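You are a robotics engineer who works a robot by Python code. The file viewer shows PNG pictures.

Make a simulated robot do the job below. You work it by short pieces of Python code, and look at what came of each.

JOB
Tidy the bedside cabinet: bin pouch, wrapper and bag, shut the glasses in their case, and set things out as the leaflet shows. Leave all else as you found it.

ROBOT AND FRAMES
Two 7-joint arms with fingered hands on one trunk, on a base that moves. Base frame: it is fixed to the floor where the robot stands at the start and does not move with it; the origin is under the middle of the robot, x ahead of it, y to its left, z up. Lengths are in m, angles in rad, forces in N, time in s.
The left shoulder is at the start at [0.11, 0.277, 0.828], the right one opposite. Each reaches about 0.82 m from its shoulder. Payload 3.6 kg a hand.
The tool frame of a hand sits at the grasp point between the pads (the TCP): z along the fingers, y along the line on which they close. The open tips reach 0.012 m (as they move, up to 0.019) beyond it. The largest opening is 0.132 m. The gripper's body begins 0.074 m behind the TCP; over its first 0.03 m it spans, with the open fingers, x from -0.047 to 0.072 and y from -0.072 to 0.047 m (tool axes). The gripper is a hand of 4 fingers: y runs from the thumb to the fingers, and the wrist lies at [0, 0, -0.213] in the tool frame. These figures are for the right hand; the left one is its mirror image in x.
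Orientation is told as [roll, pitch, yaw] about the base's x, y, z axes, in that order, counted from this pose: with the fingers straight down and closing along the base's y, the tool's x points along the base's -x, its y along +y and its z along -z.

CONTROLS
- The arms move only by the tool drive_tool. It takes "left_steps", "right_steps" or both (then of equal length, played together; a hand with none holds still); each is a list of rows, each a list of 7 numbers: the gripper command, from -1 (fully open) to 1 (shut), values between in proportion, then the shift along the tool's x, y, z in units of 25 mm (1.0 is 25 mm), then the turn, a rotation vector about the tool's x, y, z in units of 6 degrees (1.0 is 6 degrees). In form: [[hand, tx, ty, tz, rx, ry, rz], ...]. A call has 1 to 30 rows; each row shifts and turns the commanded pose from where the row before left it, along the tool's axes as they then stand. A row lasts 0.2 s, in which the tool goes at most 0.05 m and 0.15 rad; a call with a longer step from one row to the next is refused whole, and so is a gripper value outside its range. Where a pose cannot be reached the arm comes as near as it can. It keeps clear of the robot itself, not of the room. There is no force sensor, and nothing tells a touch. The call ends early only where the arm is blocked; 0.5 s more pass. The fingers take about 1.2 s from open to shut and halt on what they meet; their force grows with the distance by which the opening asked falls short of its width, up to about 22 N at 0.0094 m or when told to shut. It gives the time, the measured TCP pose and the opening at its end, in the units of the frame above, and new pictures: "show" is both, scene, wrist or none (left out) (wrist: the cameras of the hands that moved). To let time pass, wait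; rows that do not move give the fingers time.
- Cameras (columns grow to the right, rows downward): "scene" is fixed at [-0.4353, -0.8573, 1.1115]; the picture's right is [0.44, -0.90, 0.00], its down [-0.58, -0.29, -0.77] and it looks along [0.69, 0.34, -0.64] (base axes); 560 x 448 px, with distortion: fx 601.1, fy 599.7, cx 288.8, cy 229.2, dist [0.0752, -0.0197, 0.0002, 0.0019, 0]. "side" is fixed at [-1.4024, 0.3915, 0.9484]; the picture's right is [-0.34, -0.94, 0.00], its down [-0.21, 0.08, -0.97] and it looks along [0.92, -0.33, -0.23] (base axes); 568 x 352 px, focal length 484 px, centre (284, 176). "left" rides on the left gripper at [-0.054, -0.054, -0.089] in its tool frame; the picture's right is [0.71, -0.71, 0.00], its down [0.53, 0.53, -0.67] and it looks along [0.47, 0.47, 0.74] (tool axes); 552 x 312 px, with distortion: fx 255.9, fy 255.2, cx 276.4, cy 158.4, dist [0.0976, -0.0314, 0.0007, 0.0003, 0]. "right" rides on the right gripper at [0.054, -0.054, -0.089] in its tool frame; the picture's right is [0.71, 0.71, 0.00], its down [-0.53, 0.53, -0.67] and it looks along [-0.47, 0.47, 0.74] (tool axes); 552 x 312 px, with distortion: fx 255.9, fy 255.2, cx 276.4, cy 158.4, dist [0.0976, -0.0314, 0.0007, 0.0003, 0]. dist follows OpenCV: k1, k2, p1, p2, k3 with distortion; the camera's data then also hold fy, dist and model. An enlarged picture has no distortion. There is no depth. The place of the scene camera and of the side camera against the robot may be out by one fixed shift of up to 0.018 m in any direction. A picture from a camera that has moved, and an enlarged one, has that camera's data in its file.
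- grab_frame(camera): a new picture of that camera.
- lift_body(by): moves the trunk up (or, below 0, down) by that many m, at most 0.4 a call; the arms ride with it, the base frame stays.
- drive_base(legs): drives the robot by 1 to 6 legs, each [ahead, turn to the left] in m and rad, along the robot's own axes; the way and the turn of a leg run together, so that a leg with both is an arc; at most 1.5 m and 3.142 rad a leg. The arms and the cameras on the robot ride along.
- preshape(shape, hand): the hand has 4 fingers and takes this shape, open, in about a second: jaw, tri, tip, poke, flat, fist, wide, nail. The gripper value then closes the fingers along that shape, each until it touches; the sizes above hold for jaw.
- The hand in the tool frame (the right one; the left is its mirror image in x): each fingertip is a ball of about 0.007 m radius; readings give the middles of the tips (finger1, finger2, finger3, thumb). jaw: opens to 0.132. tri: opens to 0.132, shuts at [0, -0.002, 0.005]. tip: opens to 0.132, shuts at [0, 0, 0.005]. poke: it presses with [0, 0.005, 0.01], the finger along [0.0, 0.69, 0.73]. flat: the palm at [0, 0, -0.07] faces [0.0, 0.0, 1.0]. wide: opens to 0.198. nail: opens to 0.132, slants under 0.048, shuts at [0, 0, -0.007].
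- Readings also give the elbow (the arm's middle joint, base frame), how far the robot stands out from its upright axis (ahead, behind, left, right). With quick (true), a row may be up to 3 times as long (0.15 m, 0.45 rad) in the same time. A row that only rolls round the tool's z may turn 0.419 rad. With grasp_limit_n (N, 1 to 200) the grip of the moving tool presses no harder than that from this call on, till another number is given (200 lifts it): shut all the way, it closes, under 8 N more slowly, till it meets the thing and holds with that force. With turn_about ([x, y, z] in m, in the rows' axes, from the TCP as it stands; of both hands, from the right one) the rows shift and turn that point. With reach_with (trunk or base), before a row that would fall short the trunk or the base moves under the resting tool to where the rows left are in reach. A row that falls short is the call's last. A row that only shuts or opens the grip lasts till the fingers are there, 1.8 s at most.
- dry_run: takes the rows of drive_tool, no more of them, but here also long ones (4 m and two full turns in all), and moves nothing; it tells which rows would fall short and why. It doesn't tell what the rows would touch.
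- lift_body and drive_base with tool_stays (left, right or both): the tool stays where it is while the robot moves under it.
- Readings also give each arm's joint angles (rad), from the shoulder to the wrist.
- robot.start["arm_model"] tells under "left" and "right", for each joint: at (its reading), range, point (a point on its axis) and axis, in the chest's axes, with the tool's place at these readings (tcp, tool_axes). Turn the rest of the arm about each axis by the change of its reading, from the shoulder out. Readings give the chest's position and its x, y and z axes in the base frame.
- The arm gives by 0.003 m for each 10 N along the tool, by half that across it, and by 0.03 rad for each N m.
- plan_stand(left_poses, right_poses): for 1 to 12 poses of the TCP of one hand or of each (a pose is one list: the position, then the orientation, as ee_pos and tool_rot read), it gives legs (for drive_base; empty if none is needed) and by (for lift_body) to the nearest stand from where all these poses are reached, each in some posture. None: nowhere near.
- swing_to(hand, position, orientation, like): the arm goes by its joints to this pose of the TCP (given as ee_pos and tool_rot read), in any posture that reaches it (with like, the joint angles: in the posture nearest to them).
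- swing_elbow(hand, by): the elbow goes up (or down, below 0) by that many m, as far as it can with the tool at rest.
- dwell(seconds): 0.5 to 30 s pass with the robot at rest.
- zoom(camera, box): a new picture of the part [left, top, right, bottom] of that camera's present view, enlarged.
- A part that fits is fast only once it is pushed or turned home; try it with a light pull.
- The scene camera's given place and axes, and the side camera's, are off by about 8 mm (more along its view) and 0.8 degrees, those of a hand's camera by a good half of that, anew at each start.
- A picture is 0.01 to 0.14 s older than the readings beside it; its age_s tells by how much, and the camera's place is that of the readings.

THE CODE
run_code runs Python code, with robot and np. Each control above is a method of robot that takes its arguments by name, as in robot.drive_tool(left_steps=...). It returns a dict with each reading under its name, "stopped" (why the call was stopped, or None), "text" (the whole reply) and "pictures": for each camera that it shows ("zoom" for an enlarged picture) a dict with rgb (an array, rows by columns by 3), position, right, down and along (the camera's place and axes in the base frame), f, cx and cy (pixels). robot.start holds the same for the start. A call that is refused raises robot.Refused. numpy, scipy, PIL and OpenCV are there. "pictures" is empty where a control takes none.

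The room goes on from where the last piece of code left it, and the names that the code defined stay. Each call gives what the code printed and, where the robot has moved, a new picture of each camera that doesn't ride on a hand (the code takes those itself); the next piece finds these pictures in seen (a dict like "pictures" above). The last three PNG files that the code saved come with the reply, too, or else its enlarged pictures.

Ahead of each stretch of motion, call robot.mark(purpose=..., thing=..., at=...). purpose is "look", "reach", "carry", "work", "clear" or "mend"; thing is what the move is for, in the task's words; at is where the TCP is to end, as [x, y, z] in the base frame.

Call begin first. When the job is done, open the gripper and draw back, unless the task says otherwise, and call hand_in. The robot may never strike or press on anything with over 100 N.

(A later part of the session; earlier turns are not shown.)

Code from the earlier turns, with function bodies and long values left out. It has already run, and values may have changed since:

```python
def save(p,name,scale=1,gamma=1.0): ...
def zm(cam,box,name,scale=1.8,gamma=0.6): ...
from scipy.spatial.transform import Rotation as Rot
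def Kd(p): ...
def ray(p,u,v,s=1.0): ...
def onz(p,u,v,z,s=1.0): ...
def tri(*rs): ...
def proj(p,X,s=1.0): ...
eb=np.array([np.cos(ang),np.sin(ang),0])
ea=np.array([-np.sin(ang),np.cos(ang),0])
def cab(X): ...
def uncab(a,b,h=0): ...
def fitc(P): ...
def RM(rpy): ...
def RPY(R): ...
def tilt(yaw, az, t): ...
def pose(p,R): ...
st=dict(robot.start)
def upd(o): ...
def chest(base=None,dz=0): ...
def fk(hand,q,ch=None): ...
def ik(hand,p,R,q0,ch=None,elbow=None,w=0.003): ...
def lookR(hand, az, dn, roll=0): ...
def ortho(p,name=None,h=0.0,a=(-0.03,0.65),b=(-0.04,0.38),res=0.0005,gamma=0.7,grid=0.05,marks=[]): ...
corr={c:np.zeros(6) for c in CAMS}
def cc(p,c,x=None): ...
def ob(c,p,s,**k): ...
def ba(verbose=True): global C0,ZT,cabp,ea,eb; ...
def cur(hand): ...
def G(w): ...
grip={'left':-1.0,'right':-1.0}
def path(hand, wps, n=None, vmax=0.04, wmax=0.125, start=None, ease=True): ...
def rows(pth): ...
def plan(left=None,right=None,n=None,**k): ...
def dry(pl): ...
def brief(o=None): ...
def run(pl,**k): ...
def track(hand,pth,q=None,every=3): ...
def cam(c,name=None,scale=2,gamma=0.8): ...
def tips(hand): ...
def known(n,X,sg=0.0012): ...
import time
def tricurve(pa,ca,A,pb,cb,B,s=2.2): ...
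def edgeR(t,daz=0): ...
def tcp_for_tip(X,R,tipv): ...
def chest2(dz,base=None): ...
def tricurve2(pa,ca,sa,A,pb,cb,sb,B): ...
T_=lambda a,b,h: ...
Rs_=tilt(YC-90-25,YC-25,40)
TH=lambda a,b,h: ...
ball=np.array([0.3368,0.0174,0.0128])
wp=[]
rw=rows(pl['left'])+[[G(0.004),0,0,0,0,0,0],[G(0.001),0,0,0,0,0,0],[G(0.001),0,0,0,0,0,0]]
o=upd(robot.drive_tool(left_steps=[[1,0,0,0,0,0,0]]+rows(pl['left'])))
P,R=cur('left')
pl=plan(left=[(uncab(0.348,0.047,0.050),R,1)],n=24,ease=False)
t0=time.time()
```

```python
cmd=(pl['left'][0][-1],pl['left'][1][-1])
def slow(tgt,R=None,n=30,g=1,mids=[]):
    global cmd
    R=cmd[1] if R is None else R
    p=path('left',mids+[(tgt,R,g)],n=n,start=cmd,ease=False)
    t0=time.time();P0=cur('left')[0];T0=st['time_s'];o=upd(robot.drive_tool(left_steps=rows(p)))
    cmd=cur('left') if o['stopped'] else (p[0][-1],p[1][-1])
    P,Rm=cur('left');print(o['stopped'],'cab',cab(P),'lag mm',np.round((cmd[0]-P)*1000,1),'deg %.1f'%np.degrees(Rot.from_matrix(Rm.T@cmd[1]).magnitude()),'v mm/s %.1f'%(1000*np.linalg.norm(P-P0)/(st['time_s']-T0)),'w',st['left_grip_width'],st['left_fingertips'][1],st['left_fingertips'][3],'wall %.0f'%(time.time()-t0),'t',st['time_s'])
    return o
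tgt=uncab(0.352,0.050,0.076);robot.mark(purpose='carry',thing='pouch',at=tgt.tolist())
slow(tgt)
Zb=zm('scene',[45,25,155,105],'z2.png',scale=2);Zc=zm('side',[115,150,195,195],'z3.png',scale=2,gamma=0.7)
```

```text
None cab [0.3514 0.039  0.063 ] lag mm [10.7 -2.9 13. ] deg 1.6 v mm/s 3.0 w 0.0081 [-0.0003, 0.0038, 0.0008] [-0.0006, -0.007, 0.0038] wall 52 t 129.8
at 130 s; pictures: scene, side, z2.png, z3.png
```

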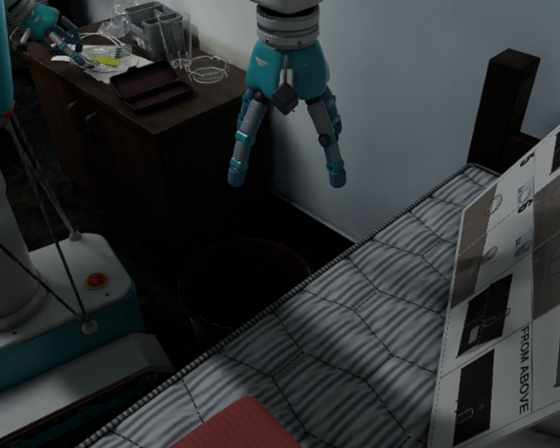

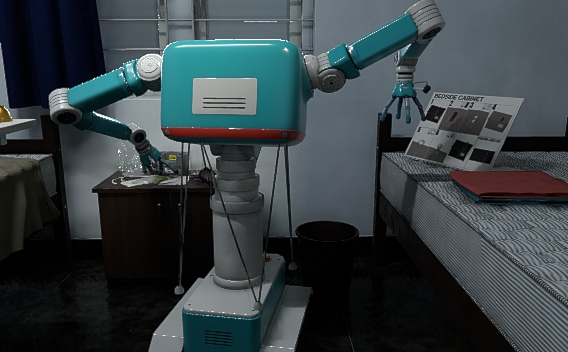

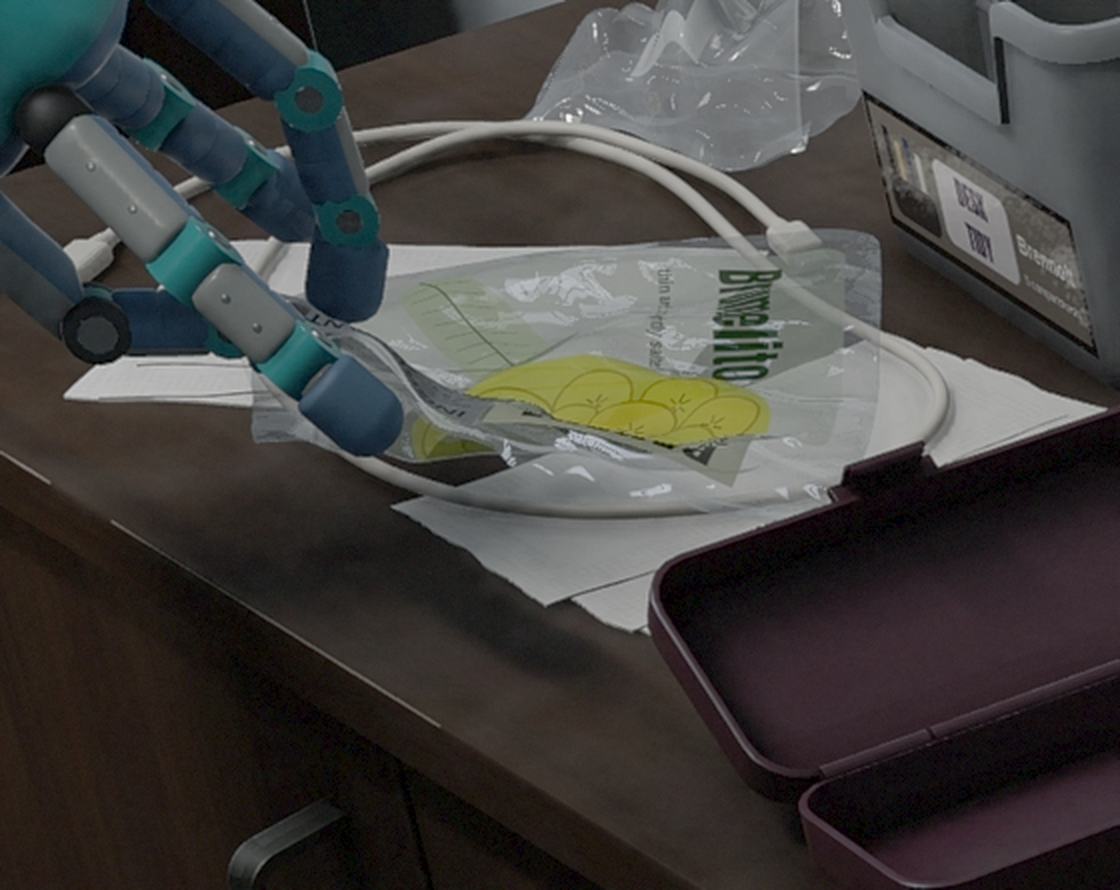

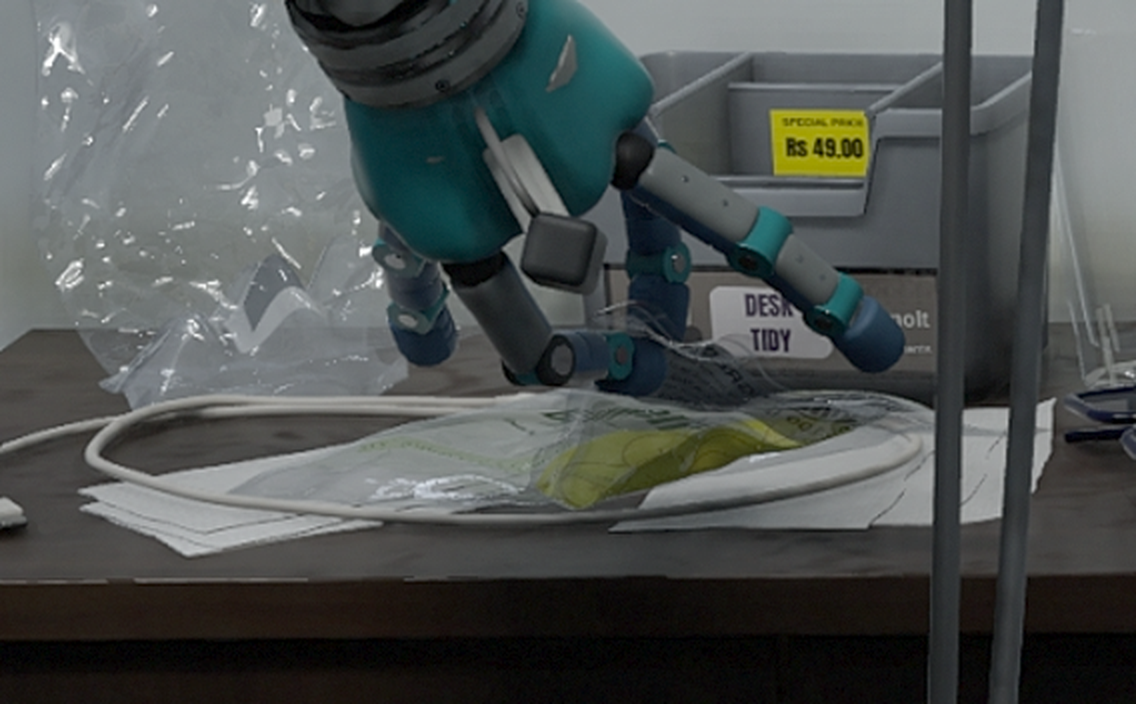

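```python
tgt=uncab(0.358,0.056,0.095);robot.mark(purpose='carry',thing='pouch',at=tgt.tolist())
slow(tgt)
Zb=zm('scene',[45,25,155,105],'z2.png',scale=2);Zc=zm('side',[115,150,195,195],'z3.png',scale=2,gamma=0.7);L8=cam('left','l.png')
```

```text
stopped in row 18 (left hand): the arm was blocked; the commanded pose is now the measured one cab [0.3528 0.0412 0.0727] lag mm [0. 0. 0.] deg 0.0 v mm/s 2.6 w 0.0077 [-0.0003, 0.0038, 0.0008] [-0.0006, -0.007, 0.0038] wall 33 t 133.6
at 134 s; pictures: scene, side, z2.png, z3.png, l.png
```

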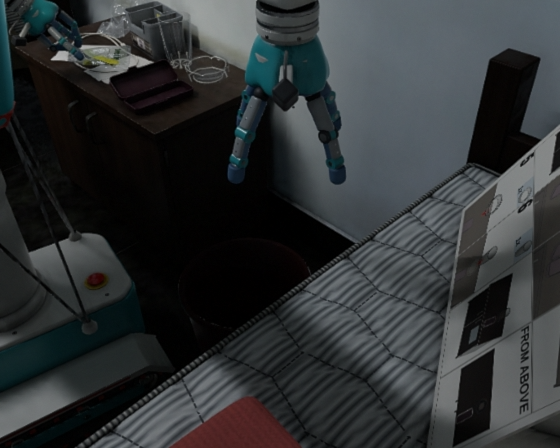

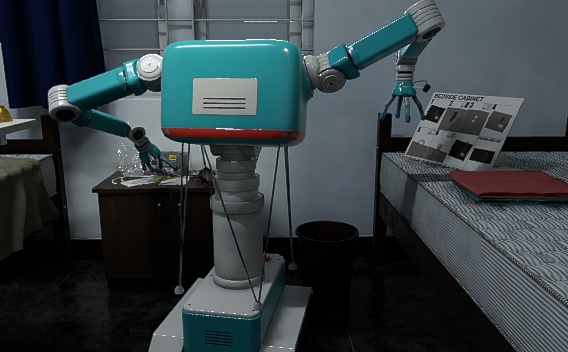

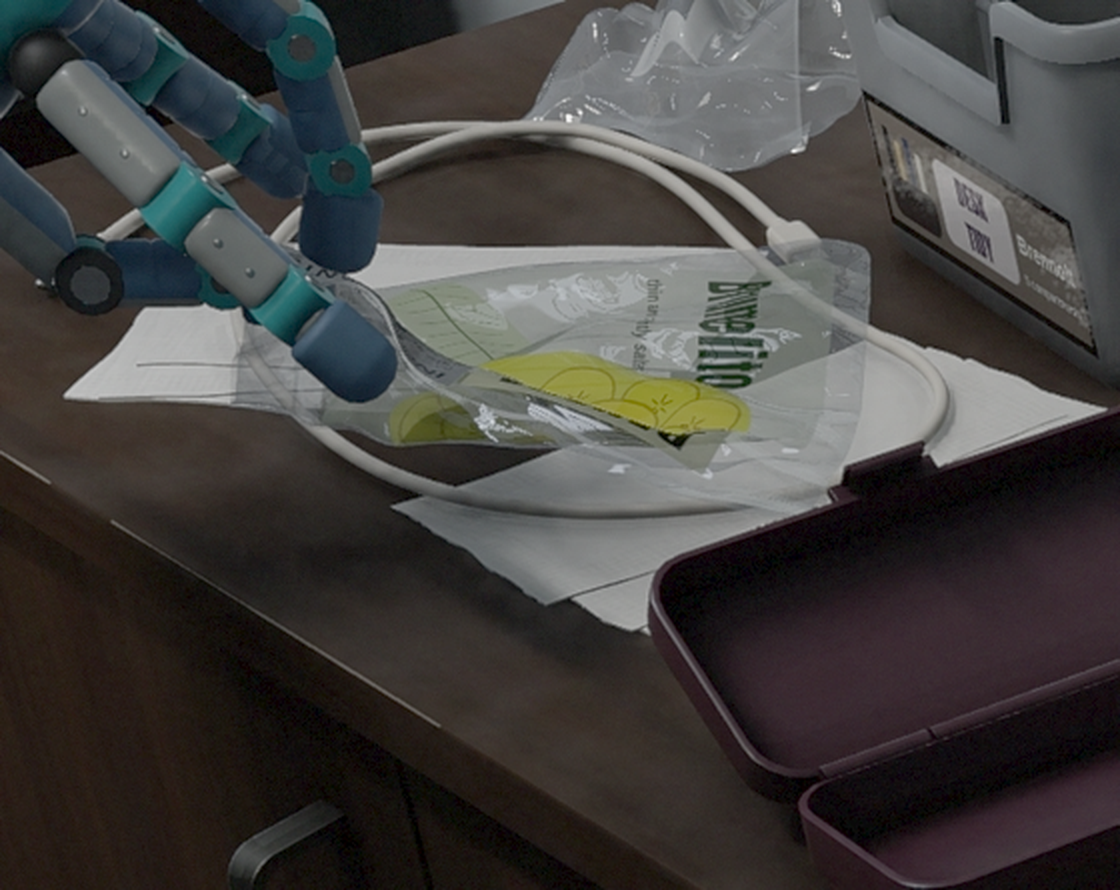

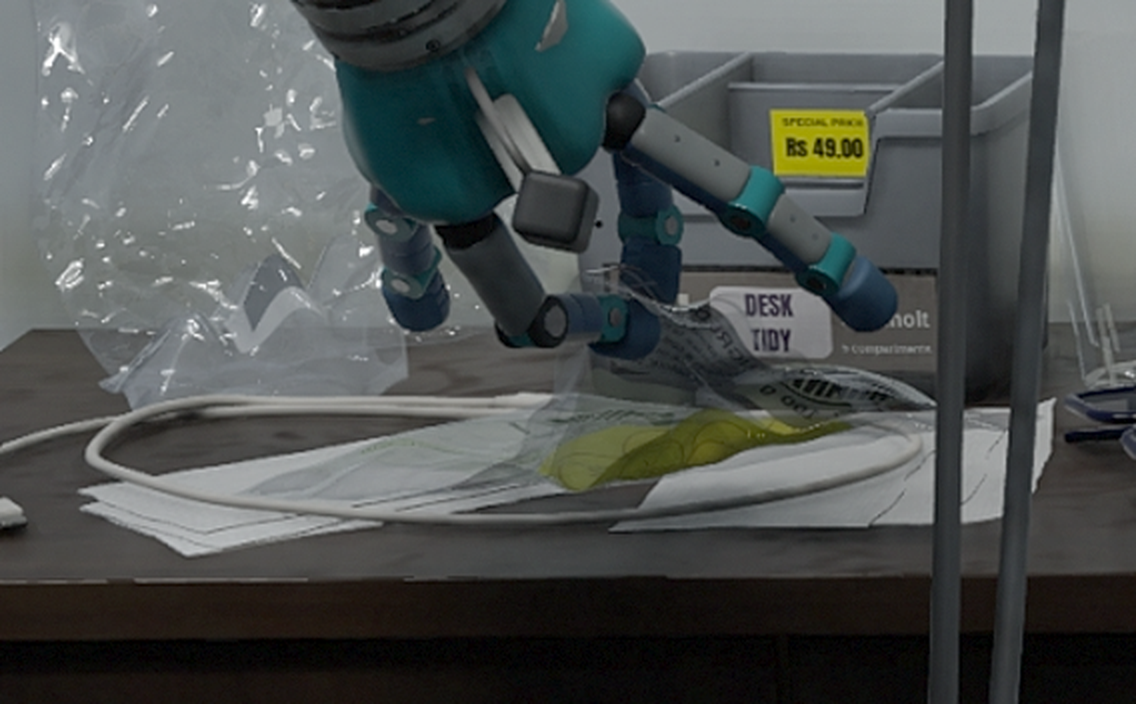

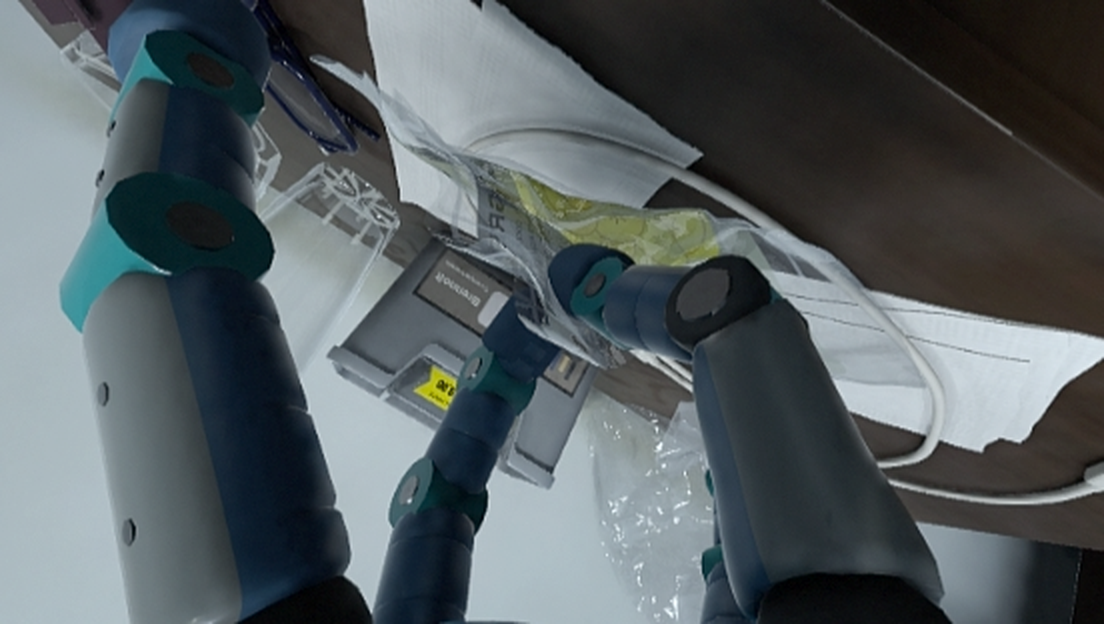

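```python
for i in range(2):
    tgt=cur('left')[0]+[0,0,0.024]+0.002*ea+0.004*eb;robot.mark(purpose='carry',thing='pouch',at=tgt.tolist())
    slow(tgt)
Zb=zm('scene',[45,15,165,105],'z2.png',scale=2);Zc=zm('side',[115,145,195,195],'z3.png',scale=2,gamma=0.7);L8=cam('left','l.png')
```

```text
stopped in row 26 (left hand): the arm was blocked; the commanded pose is now the measured one cab [0.3559 0.0391 0.0829] lag mm [0. 0. 0.] deg 0.0 v mm/s 2.0 w 0.0077 [-0.0003, 0.0038, 0.0008] [-0.0006, -0.007, 0.0038] wall 45 t 139.1
None cab [0.3553 0.0404 0.0971] lag mm [3.3 1.5 9.8] deg 0.6 v mm/s 2.3 w 0.0076 [-0.0003, 0.0038, 0.0008] [-0.0006, -0.007, 0.0038] wall 59 t 145.2
at 145 s; pictures: scene, side, z2.png, z3.png, l.png
```

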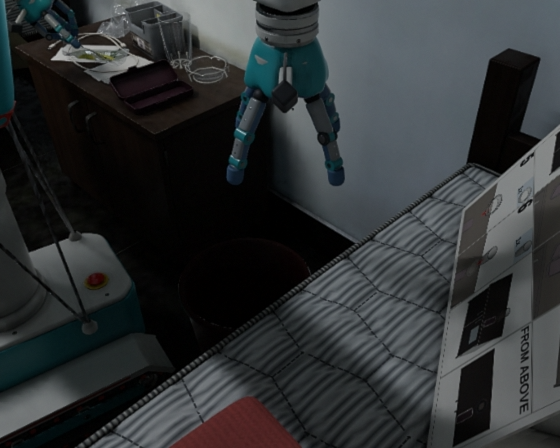

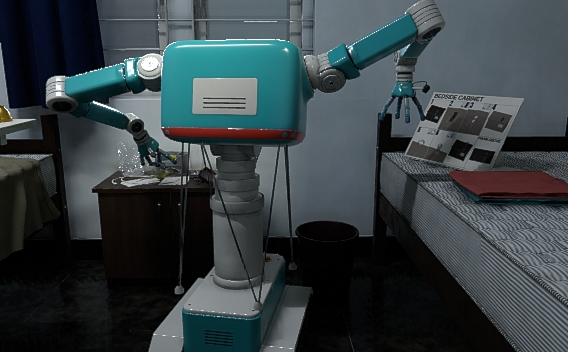

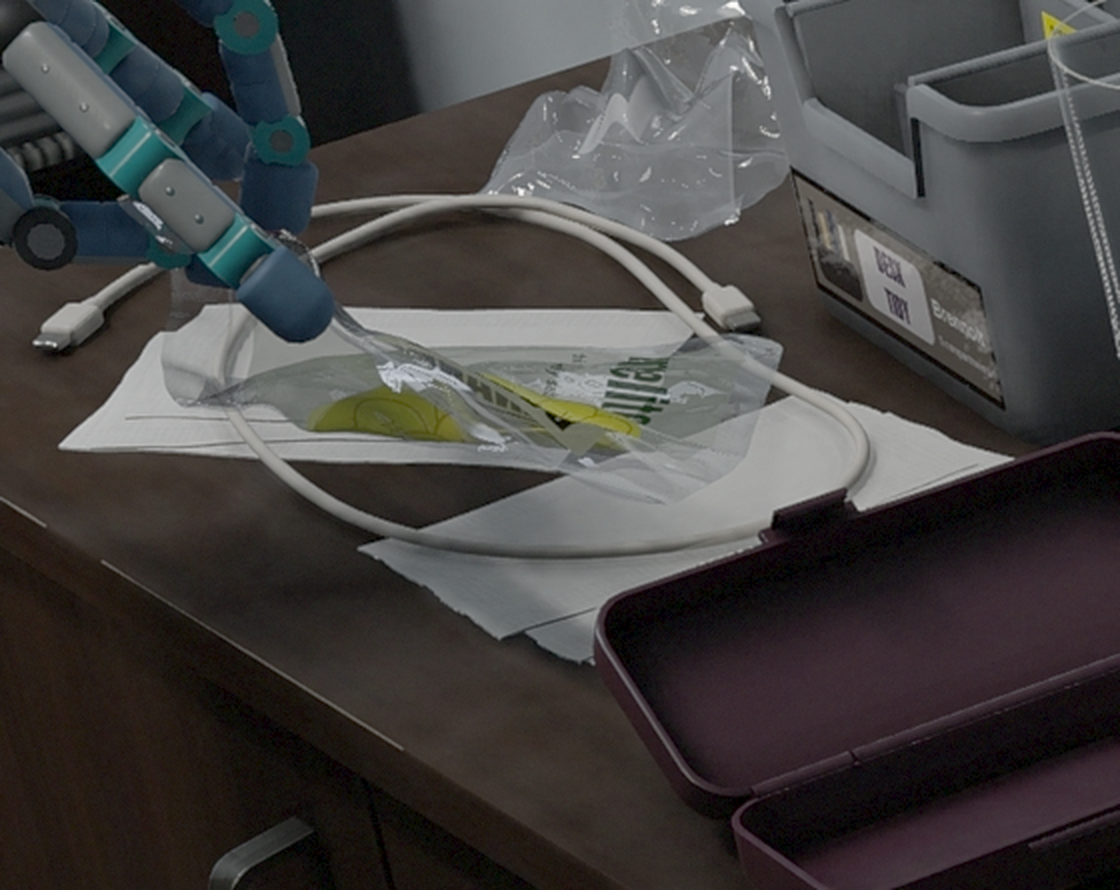

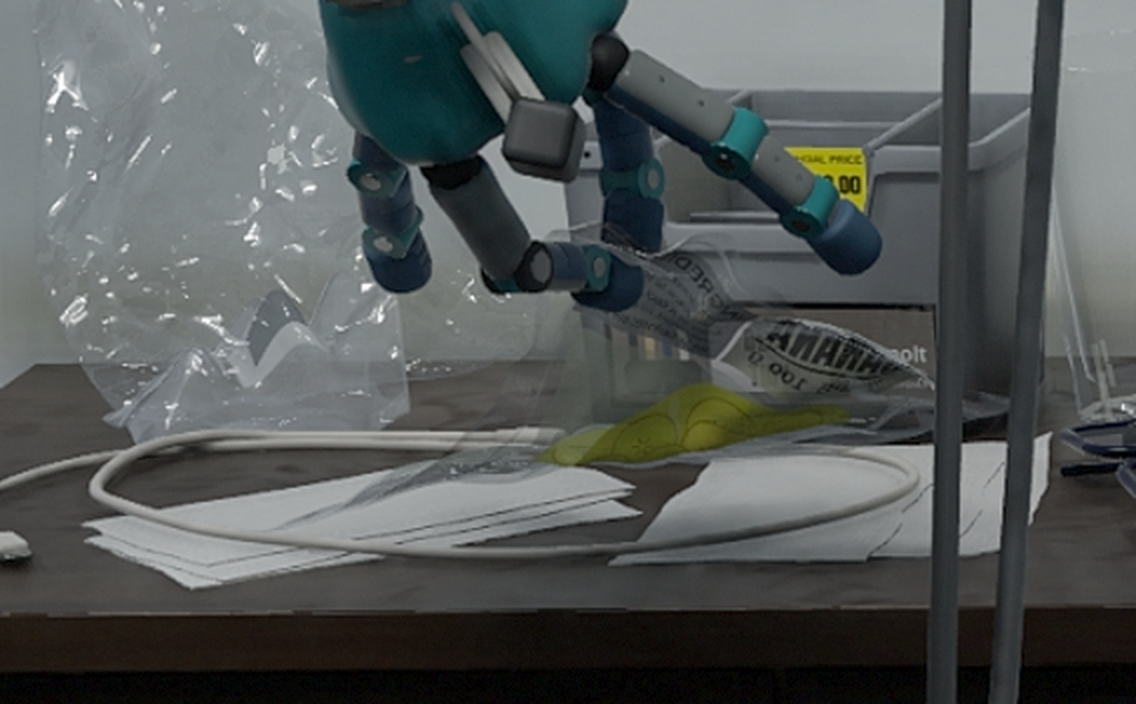

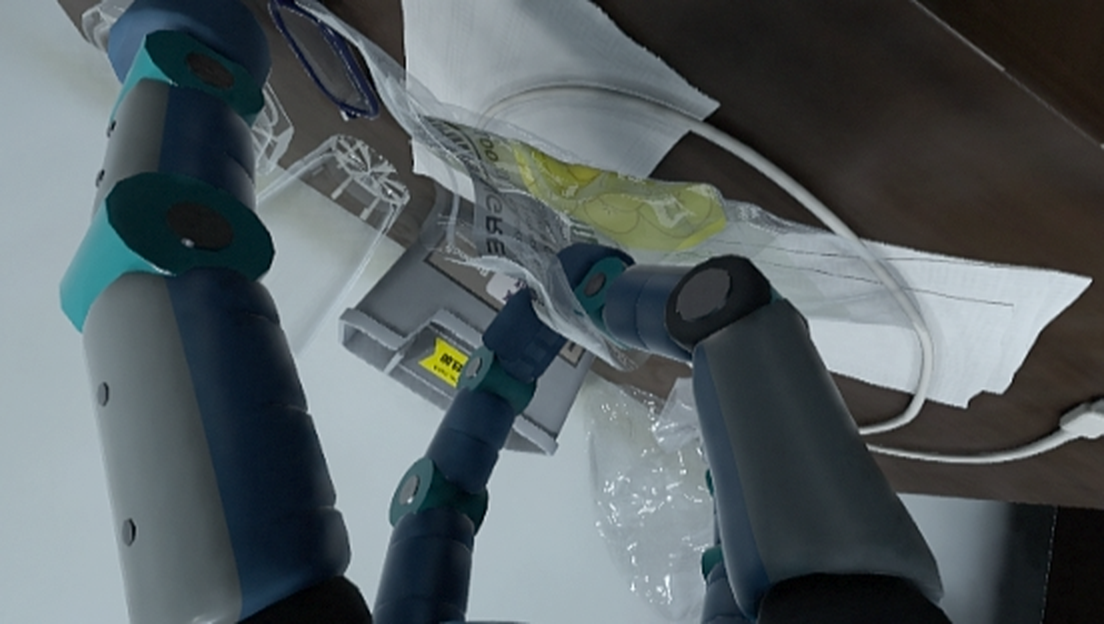

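```python
for i in range(3):
    tgt=cmd[0]+[0,0,0.016]+0.001*ea+0.002*eb;robot.mark(purpose='carry',thing='pouch',at=tgt.tolist())
    slow(tgt)
Zb=zm('scene',[45,5,175,105],'z2.png',scale=2);Zc=zm('side',[115,140,200,195],'z3.png',scale=2,gamma=0.7);L8=cam('left','l.png')
```

```text
None cab [0.3576 0.0482 0.1184] lag mm [-2.6  2.1  4.5] deg 0.4 v mm/s 3.7 w 0.0067 [-0.0009, 0.0016, -0.0004] [-0.0006, -0.007, 0.0038] wall 53 t 151.4
None cab [0.3564 0.0502 0.1403] lag mm [-1.8  4.2 -1.4] deg 0.3 v mm/s 3.2 w 0.007 [-0.0009, 0.0016, -0.0004] [-0.0006, -0.007, 0.0038] wall 78 t 158.3
None cab [0.3582 0.0537 0.157 ] lag mm [-3.5  4.  -2.1] deg 0.3 v mm/s 2.7 w 0.007 [-0.0009, 0.0016, -0.0004] [-0.0006, -0.007, 0.0038] wall 117 t 164.7
at 165 s; pictures: scene, side, z2.png, z3.png, l.png
```

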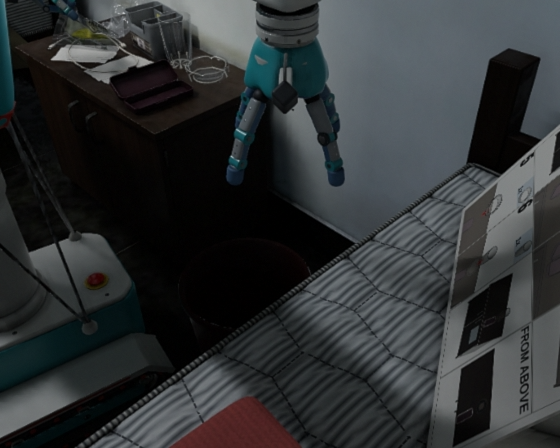

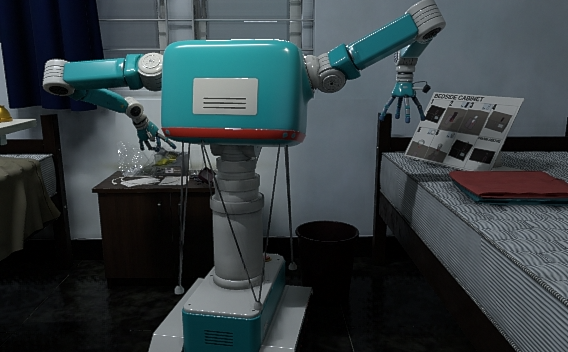

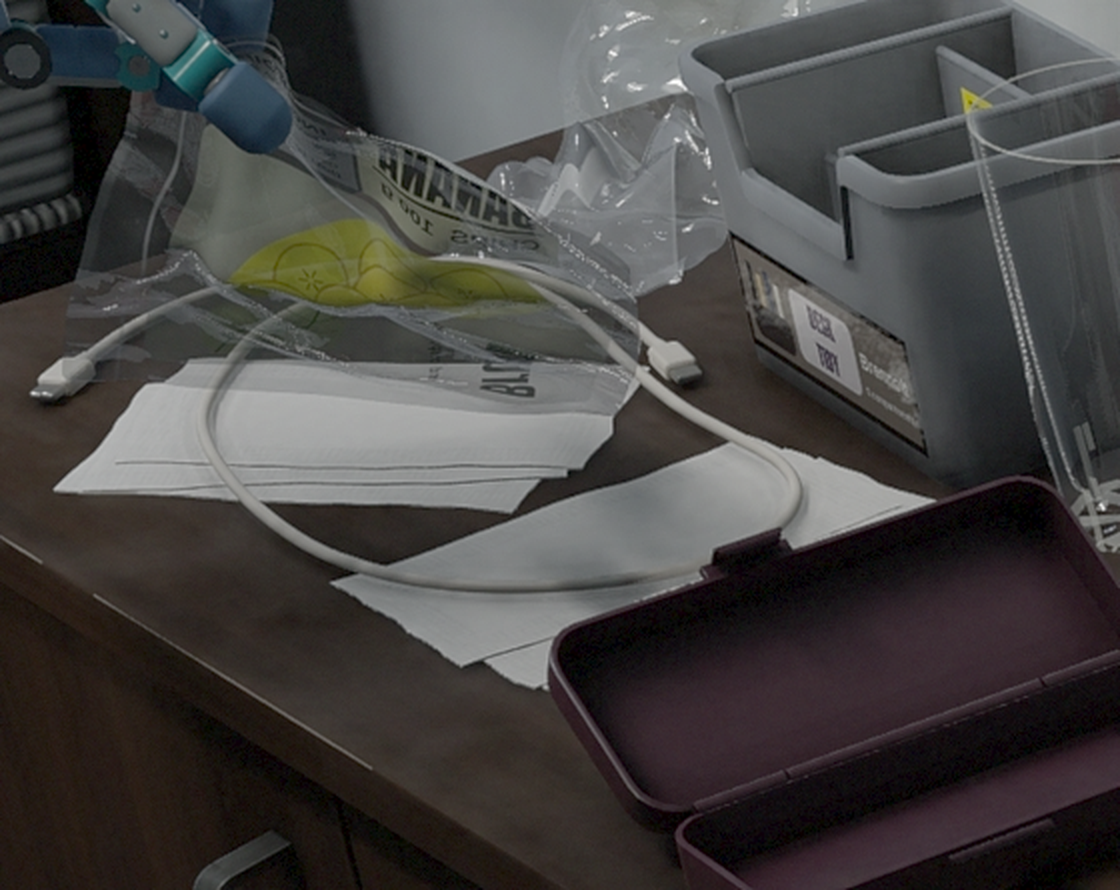

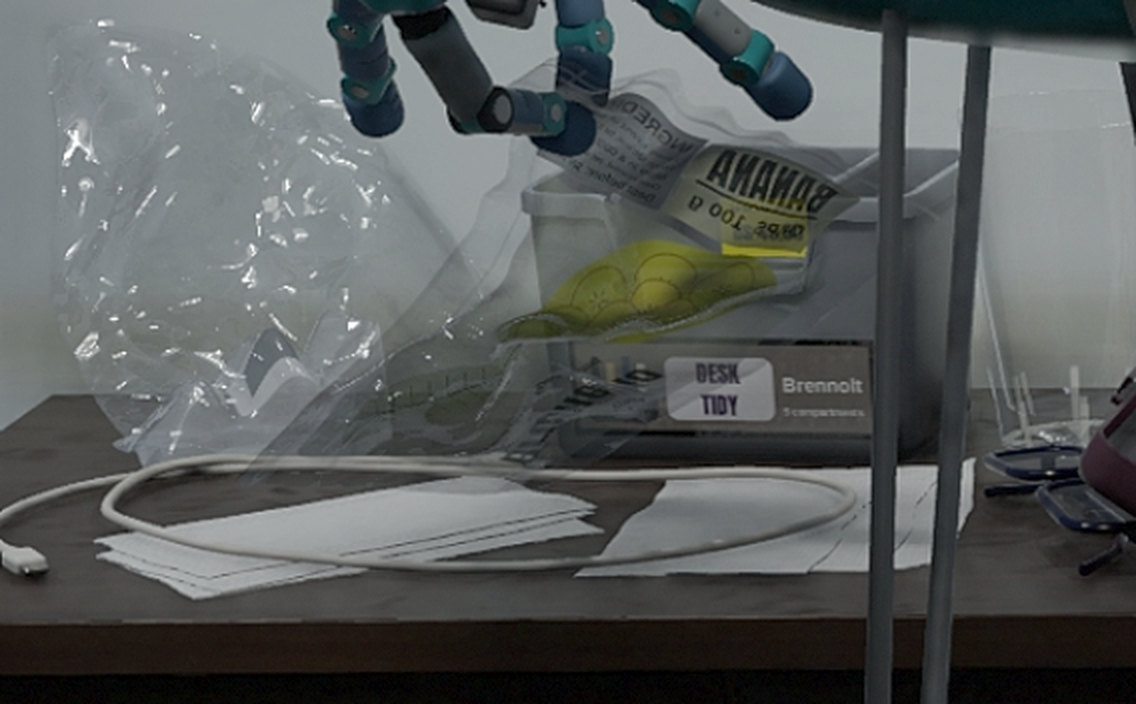

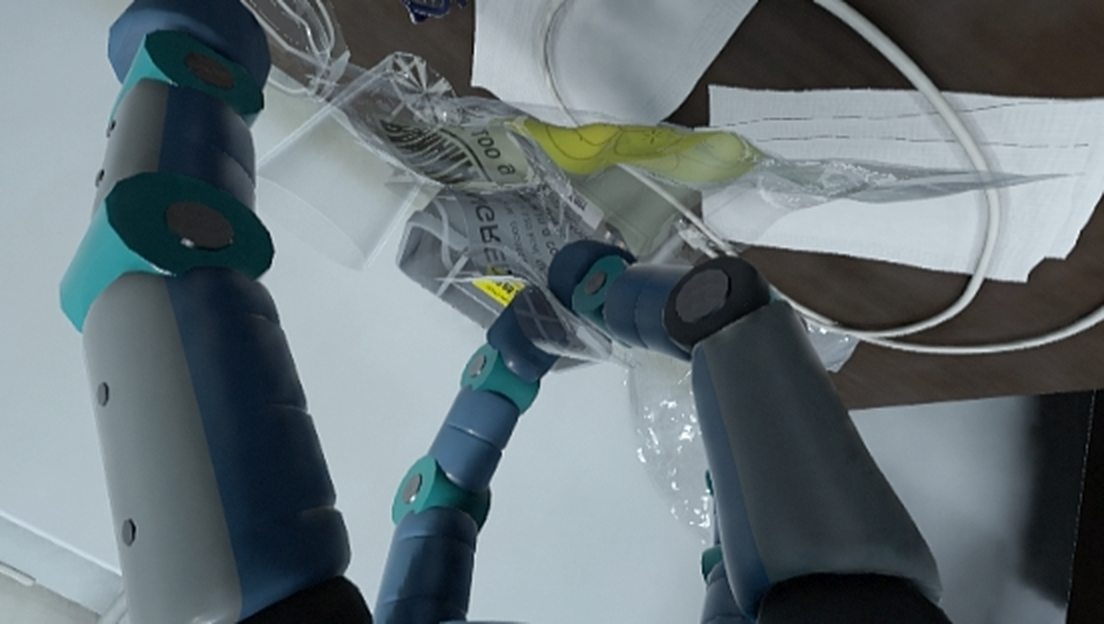

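```python
import inspect
brief()
print(st['trunk travel left (down, up)'])
z1=zm('scene',[25,0,260,150],'z1.png')
z2=zm('side',[90,110,260,215],'z2.png')
pl=robot.grab_frame(camera='left')['pictures']['left'];save(pl,'l.png',2,0.7)
print(cmd)
```

```text
left [0.5862 0.214  0.6063] cab [0.3582 0.0537 0.157 ] rot [0.639, -0.092, -2.274] w 0.007 q [-0.56, 1.457, 0.206, 2.295, -2.253, 0.588, -2.501] el [0.3569, 0.5318, 0.8945]
right [ 0.0766 -0.5952  0.7473] cab [-0.571  -0.1721  0.298 ] rot [0.008, 0.016, -0.342] w 0.132 q [0.838, 2.159, -0.901, 2.051, 1.983, -1.194, -1.548] el [-0.1687, -0.4867, 1.0622]
t 164.7 base [0.0495, 0.0251, -0.528] chest [0.0874, 0.0054, 0.9102]
[-0.187, 0.489]
(array([0.5827, 0.218 , 0.6042]), array([[ 0.6421,  0.651 ,  0.4049],
       [ 0.7605, -0.4742, -0.4437],
       [-0.0968,  0.5928, -0.7995]]))
at 165 s; pictures: z1.png, z2.png, l.png
```

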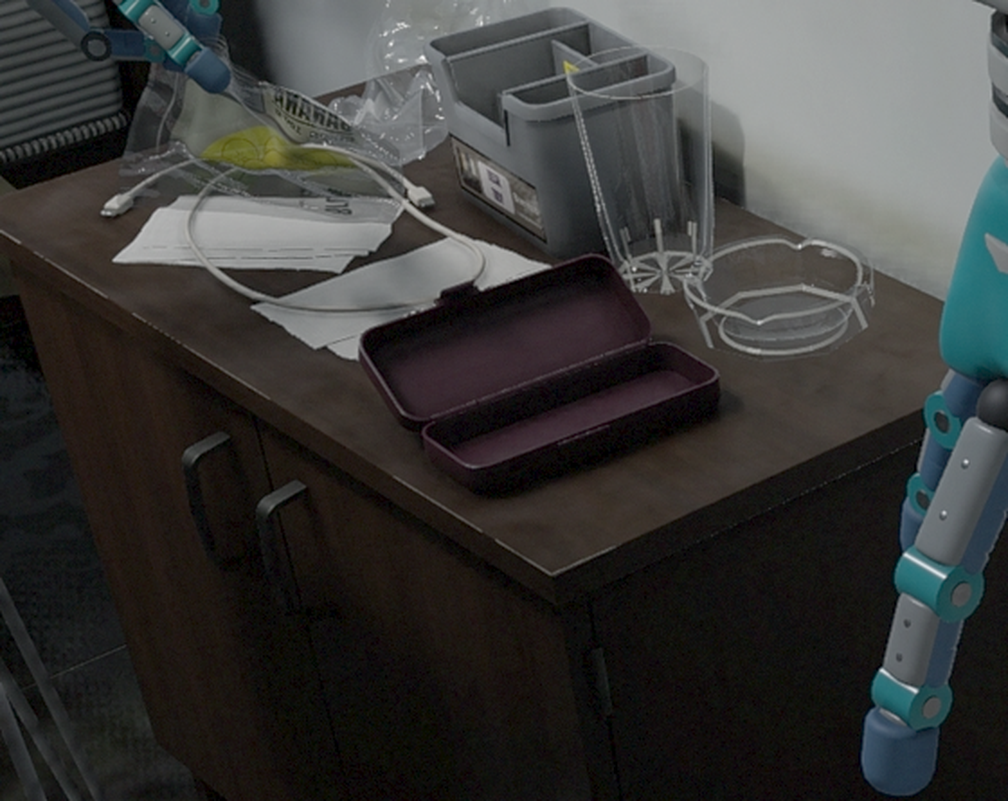

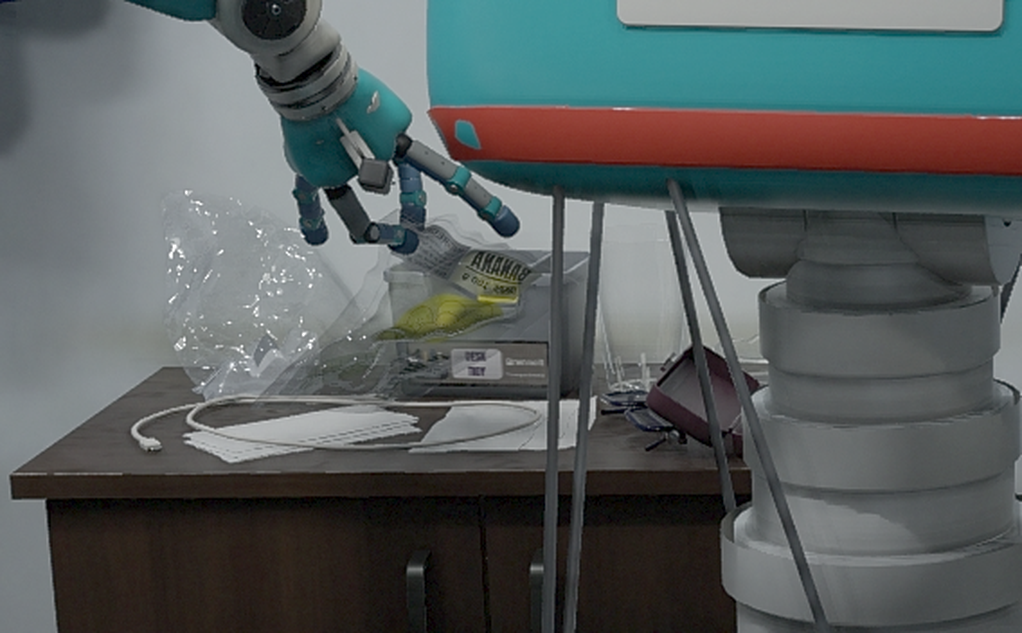

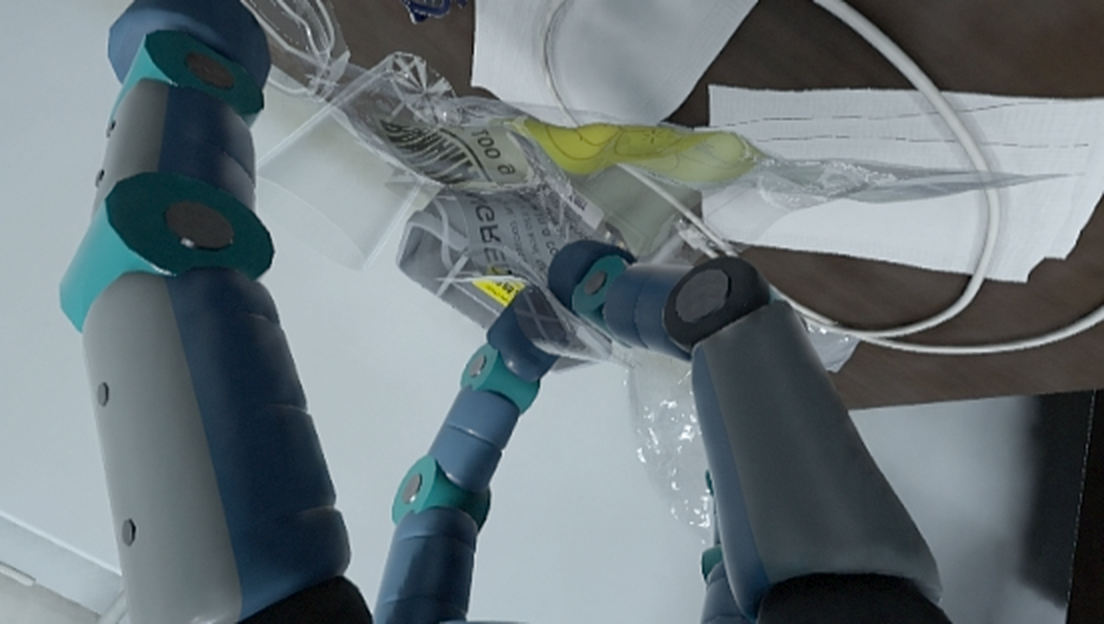

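```python
robot.mark(purpose='carry',thing='pouch',at=[0.265,-0.415,0.42])
o=slow(cmd[0]+np.array([0,0,0.05])-0.02*eb,n=14)
z1=zm('scene',[25,0,260,150],'z1.png')
z2=zm('side',[90,110,260,215],'z2.png')
```

```text
None cab [0.3556 0.0334 0.2082] lag mm [-2.5  6.3 -3.3] deg 0.5 v mm/s 17.8 w 0.0058 [-0.0009, 0.0016, -0.0004] [0.0001, -0.008, 0.0055] wall 26 t 167.8
at 169 s; pictures: scene, side, z1.png, z2.png
```

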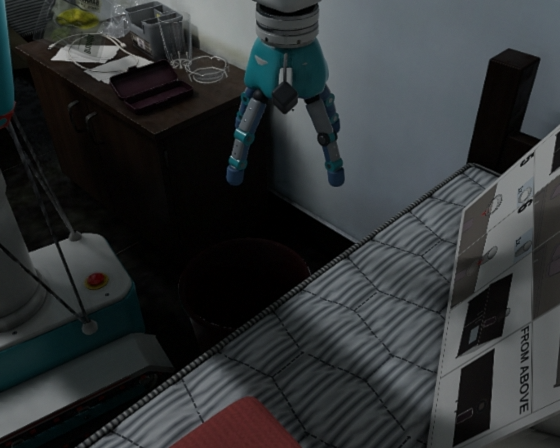

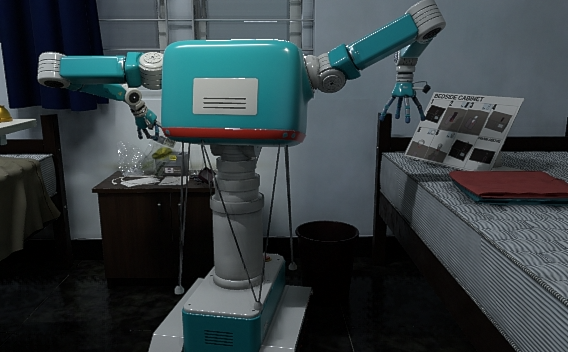

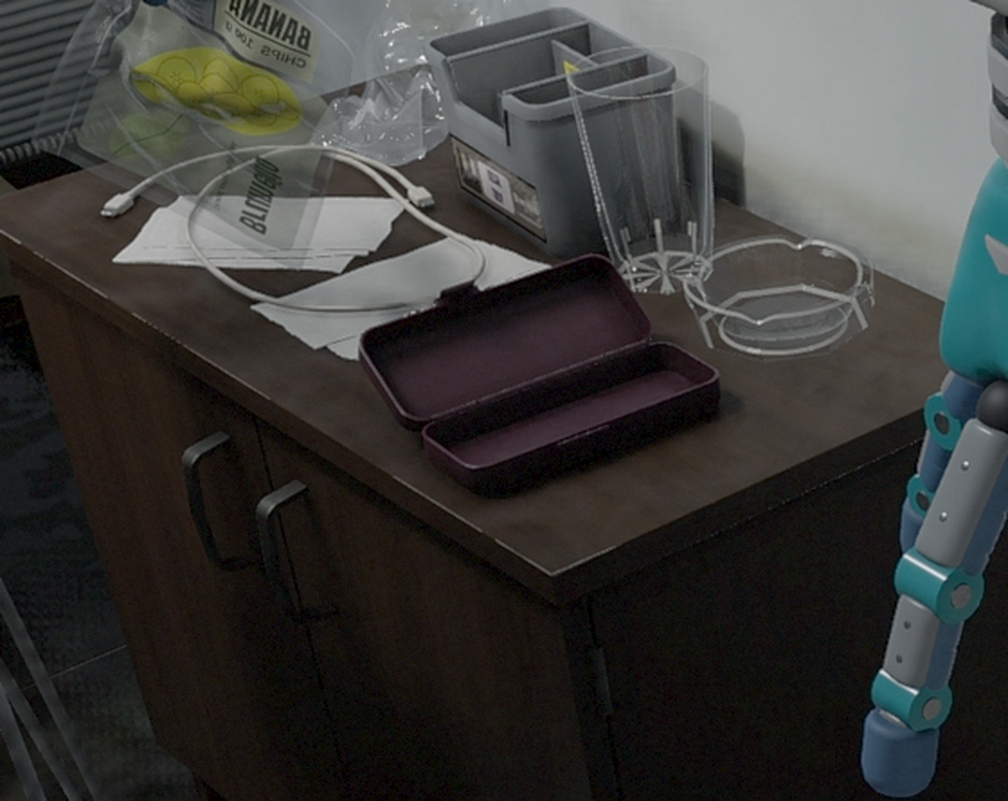

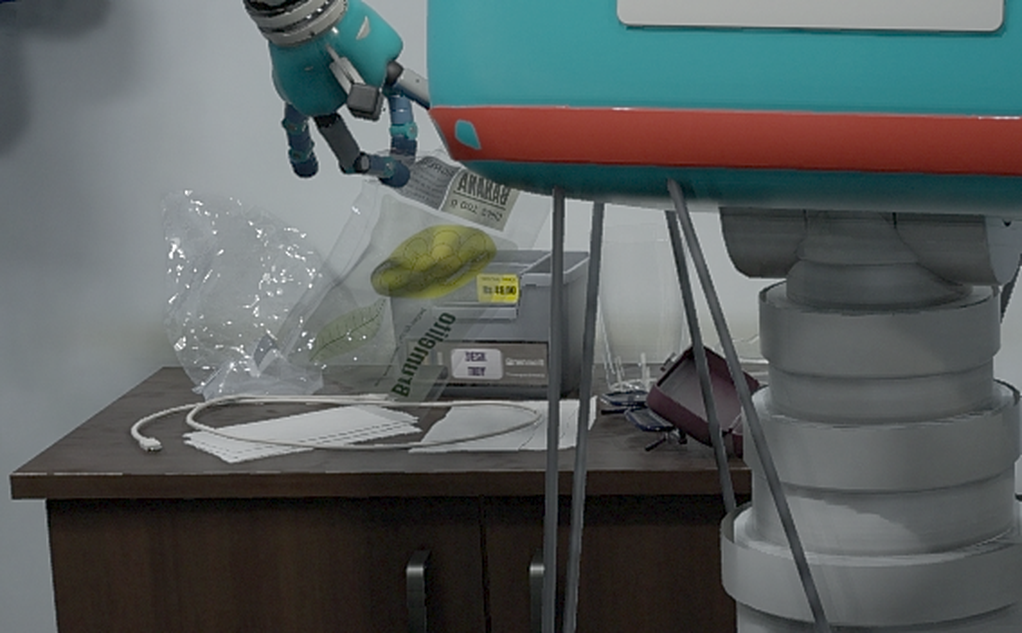

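```python
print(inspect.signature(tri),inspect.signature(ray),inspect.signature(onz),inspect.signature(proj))
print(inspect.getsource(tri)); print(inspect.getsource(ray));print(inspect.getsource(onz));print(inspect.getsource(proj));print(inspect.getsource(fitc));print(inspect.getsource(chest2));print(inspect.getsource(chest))
pr=robot.grab_frame(camera='right')['pictures']['right'];save(pr,'r.png',2,0.45)
```

```text
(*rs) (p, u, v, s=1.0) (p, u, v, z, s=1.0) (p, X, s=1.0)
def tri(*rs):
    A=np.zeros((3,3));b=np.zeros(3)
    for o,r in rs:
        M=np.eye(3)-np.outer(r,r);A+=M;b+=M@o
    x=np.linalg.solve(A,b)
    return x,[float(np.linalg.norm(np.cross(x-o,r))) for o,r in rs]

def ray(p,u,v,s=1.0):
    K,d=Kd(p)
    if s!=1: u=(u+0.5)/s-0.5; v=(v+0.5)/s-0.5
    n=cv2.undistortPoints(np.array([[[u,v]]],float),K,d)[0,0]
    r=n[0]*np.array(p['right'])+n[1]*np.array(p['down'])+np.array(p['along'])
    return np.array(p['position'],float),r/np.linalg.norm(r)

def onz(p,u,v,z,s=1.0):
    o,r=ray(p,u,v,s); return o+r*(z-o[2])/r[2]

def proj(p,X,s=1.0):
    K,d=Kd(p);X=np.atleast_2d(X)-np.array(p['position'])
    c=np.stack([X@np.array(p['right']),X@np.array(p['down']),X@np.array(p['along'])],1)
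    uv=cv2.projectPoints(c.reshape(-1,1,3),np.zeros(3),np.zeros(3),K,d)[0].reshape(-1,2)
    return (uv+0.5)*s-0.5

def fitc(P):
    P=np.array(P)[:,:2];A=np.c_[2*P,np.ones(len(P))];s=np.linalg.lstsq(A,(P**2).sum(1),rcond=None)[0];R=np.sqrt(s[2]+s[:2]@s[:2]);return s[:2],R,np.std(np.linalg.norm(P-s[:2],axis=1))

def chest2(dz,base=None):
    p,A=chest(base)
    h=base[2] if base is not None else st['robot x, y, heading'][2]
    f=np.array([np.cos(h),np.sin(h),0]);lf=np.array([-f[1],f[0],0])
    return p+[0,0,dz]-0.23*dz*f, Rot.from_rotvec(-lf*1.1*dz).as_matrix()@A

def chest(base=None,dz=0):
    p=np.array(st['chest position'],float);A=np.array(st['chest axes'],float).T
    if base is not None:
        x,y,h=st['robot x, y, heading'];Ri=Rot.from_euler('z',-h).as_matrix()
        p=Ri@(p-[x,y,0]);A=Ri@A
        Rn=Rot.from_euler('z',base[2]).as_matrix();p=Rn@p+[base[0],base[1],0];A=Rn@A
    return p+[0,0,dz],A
at 173 s; pictures: r.png
```

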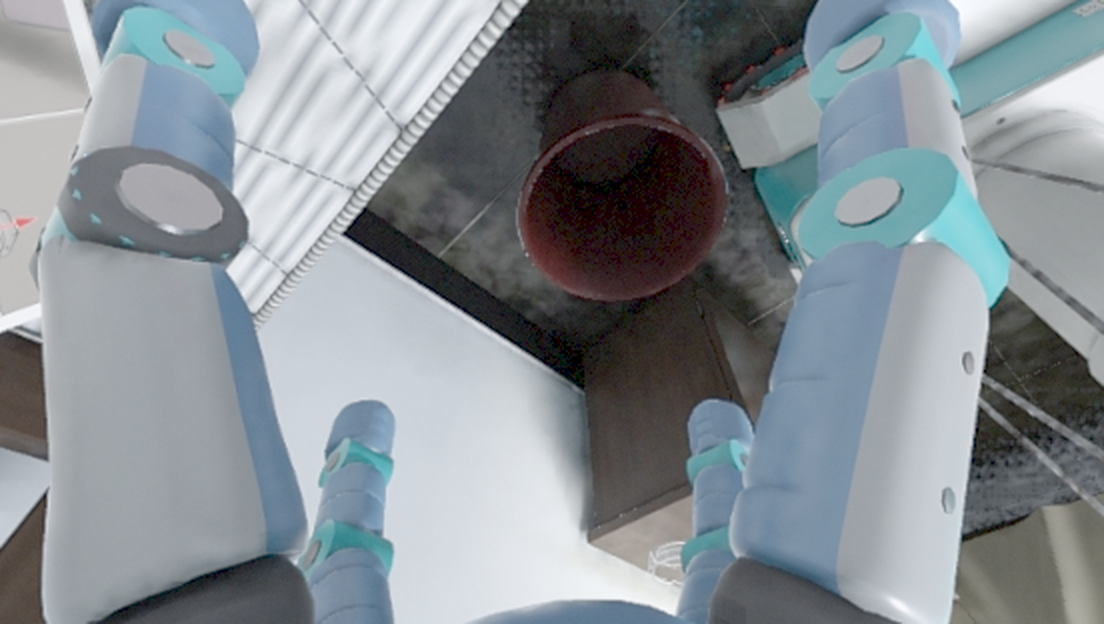

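```python
print(list(corr.keys()))
prc=cc(pr,'right')
for z in (0.27,0.29,0.31):
    P=[onz(prc,u,v,z,2) for u,v in [(518,215),(540,158),(580,125),(630,114),(690,130),(727,190),(705,250),(660,290),(610,300),(560,282)]]
    print(z,fitc(P))
s1=cc(z1,'scene');s2=cc(z2,'side')
for n_,a_,b_ in [('low',(292,265),(432,410)),('left',(30,150),(280,347)),('right',(355,45),(555,190))]:
    X,e=tri(ray(s1,*a_,1.8),ray(s2,*b_,1.8));print(n_,X,cab(X),X-cur('left')[0],e)
brief()
```

```text
['left', 'right', 'scene', 'side']
0.27 (array([ 0.2711, -0.4011]), np.float64(0.1291334117080054), np.float64(0.0025029035259392946))
0.29 (array([ 0.2617, -0.4091]), np.float64(0.12458060349325464), np.float64(0.0024146595960152124))
0.31 (array([ 0.2523, -0.4171]), np.float64(0.12002779527850588), np.float64(0.002326415666091101))
low [0.6044 0.2042 0.4733] [0.3548 0.074  0.024 ] [ 0.0382 -0.0138 -0.1842] [0.001816941085319569, 0.0018169410853197527]
left [0.5342 0.306  0.5442] [ 0.4289 -0.0249  0.0949] [-0.032   0.088  -0.1133] [0.0026088438398244535, 0.0026088438398245194]
right [0.5928 0.1133 0.6204] [0.2649 0.092  0.1711] [ 0.0266 -0.1047 -0.0371] [0.0050719985140993545, 0.005071998514099393]
left [0.5662 0.218  0.6575] cab [0.3556 0.0334 0.2082] rot [0.639, -0.09, -2.276] w 0.0058 q [-0.805, 1.422, 0.559, 2.414, -2.103, 0.667, -2.573] el [0.3269, 0.5438, 0.918]
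right [ 0.0765 -0.5953  0.747 ] cab [-0.5712 -0.1722  0.2977] rot [0.008, 0.016, -0.342] w 0.132 q [0.838, 2.159, -0.901, 2.051, 1.983, -1.194, -1.546] el [-0.1726, -0.4888, 1.0616]
t 167.8 base [0.0495, 0.0251, -0.528] chest [0.0871, 0.0053, 0.9102]
at 173 s; pictures: none, as the robot has not moved
```

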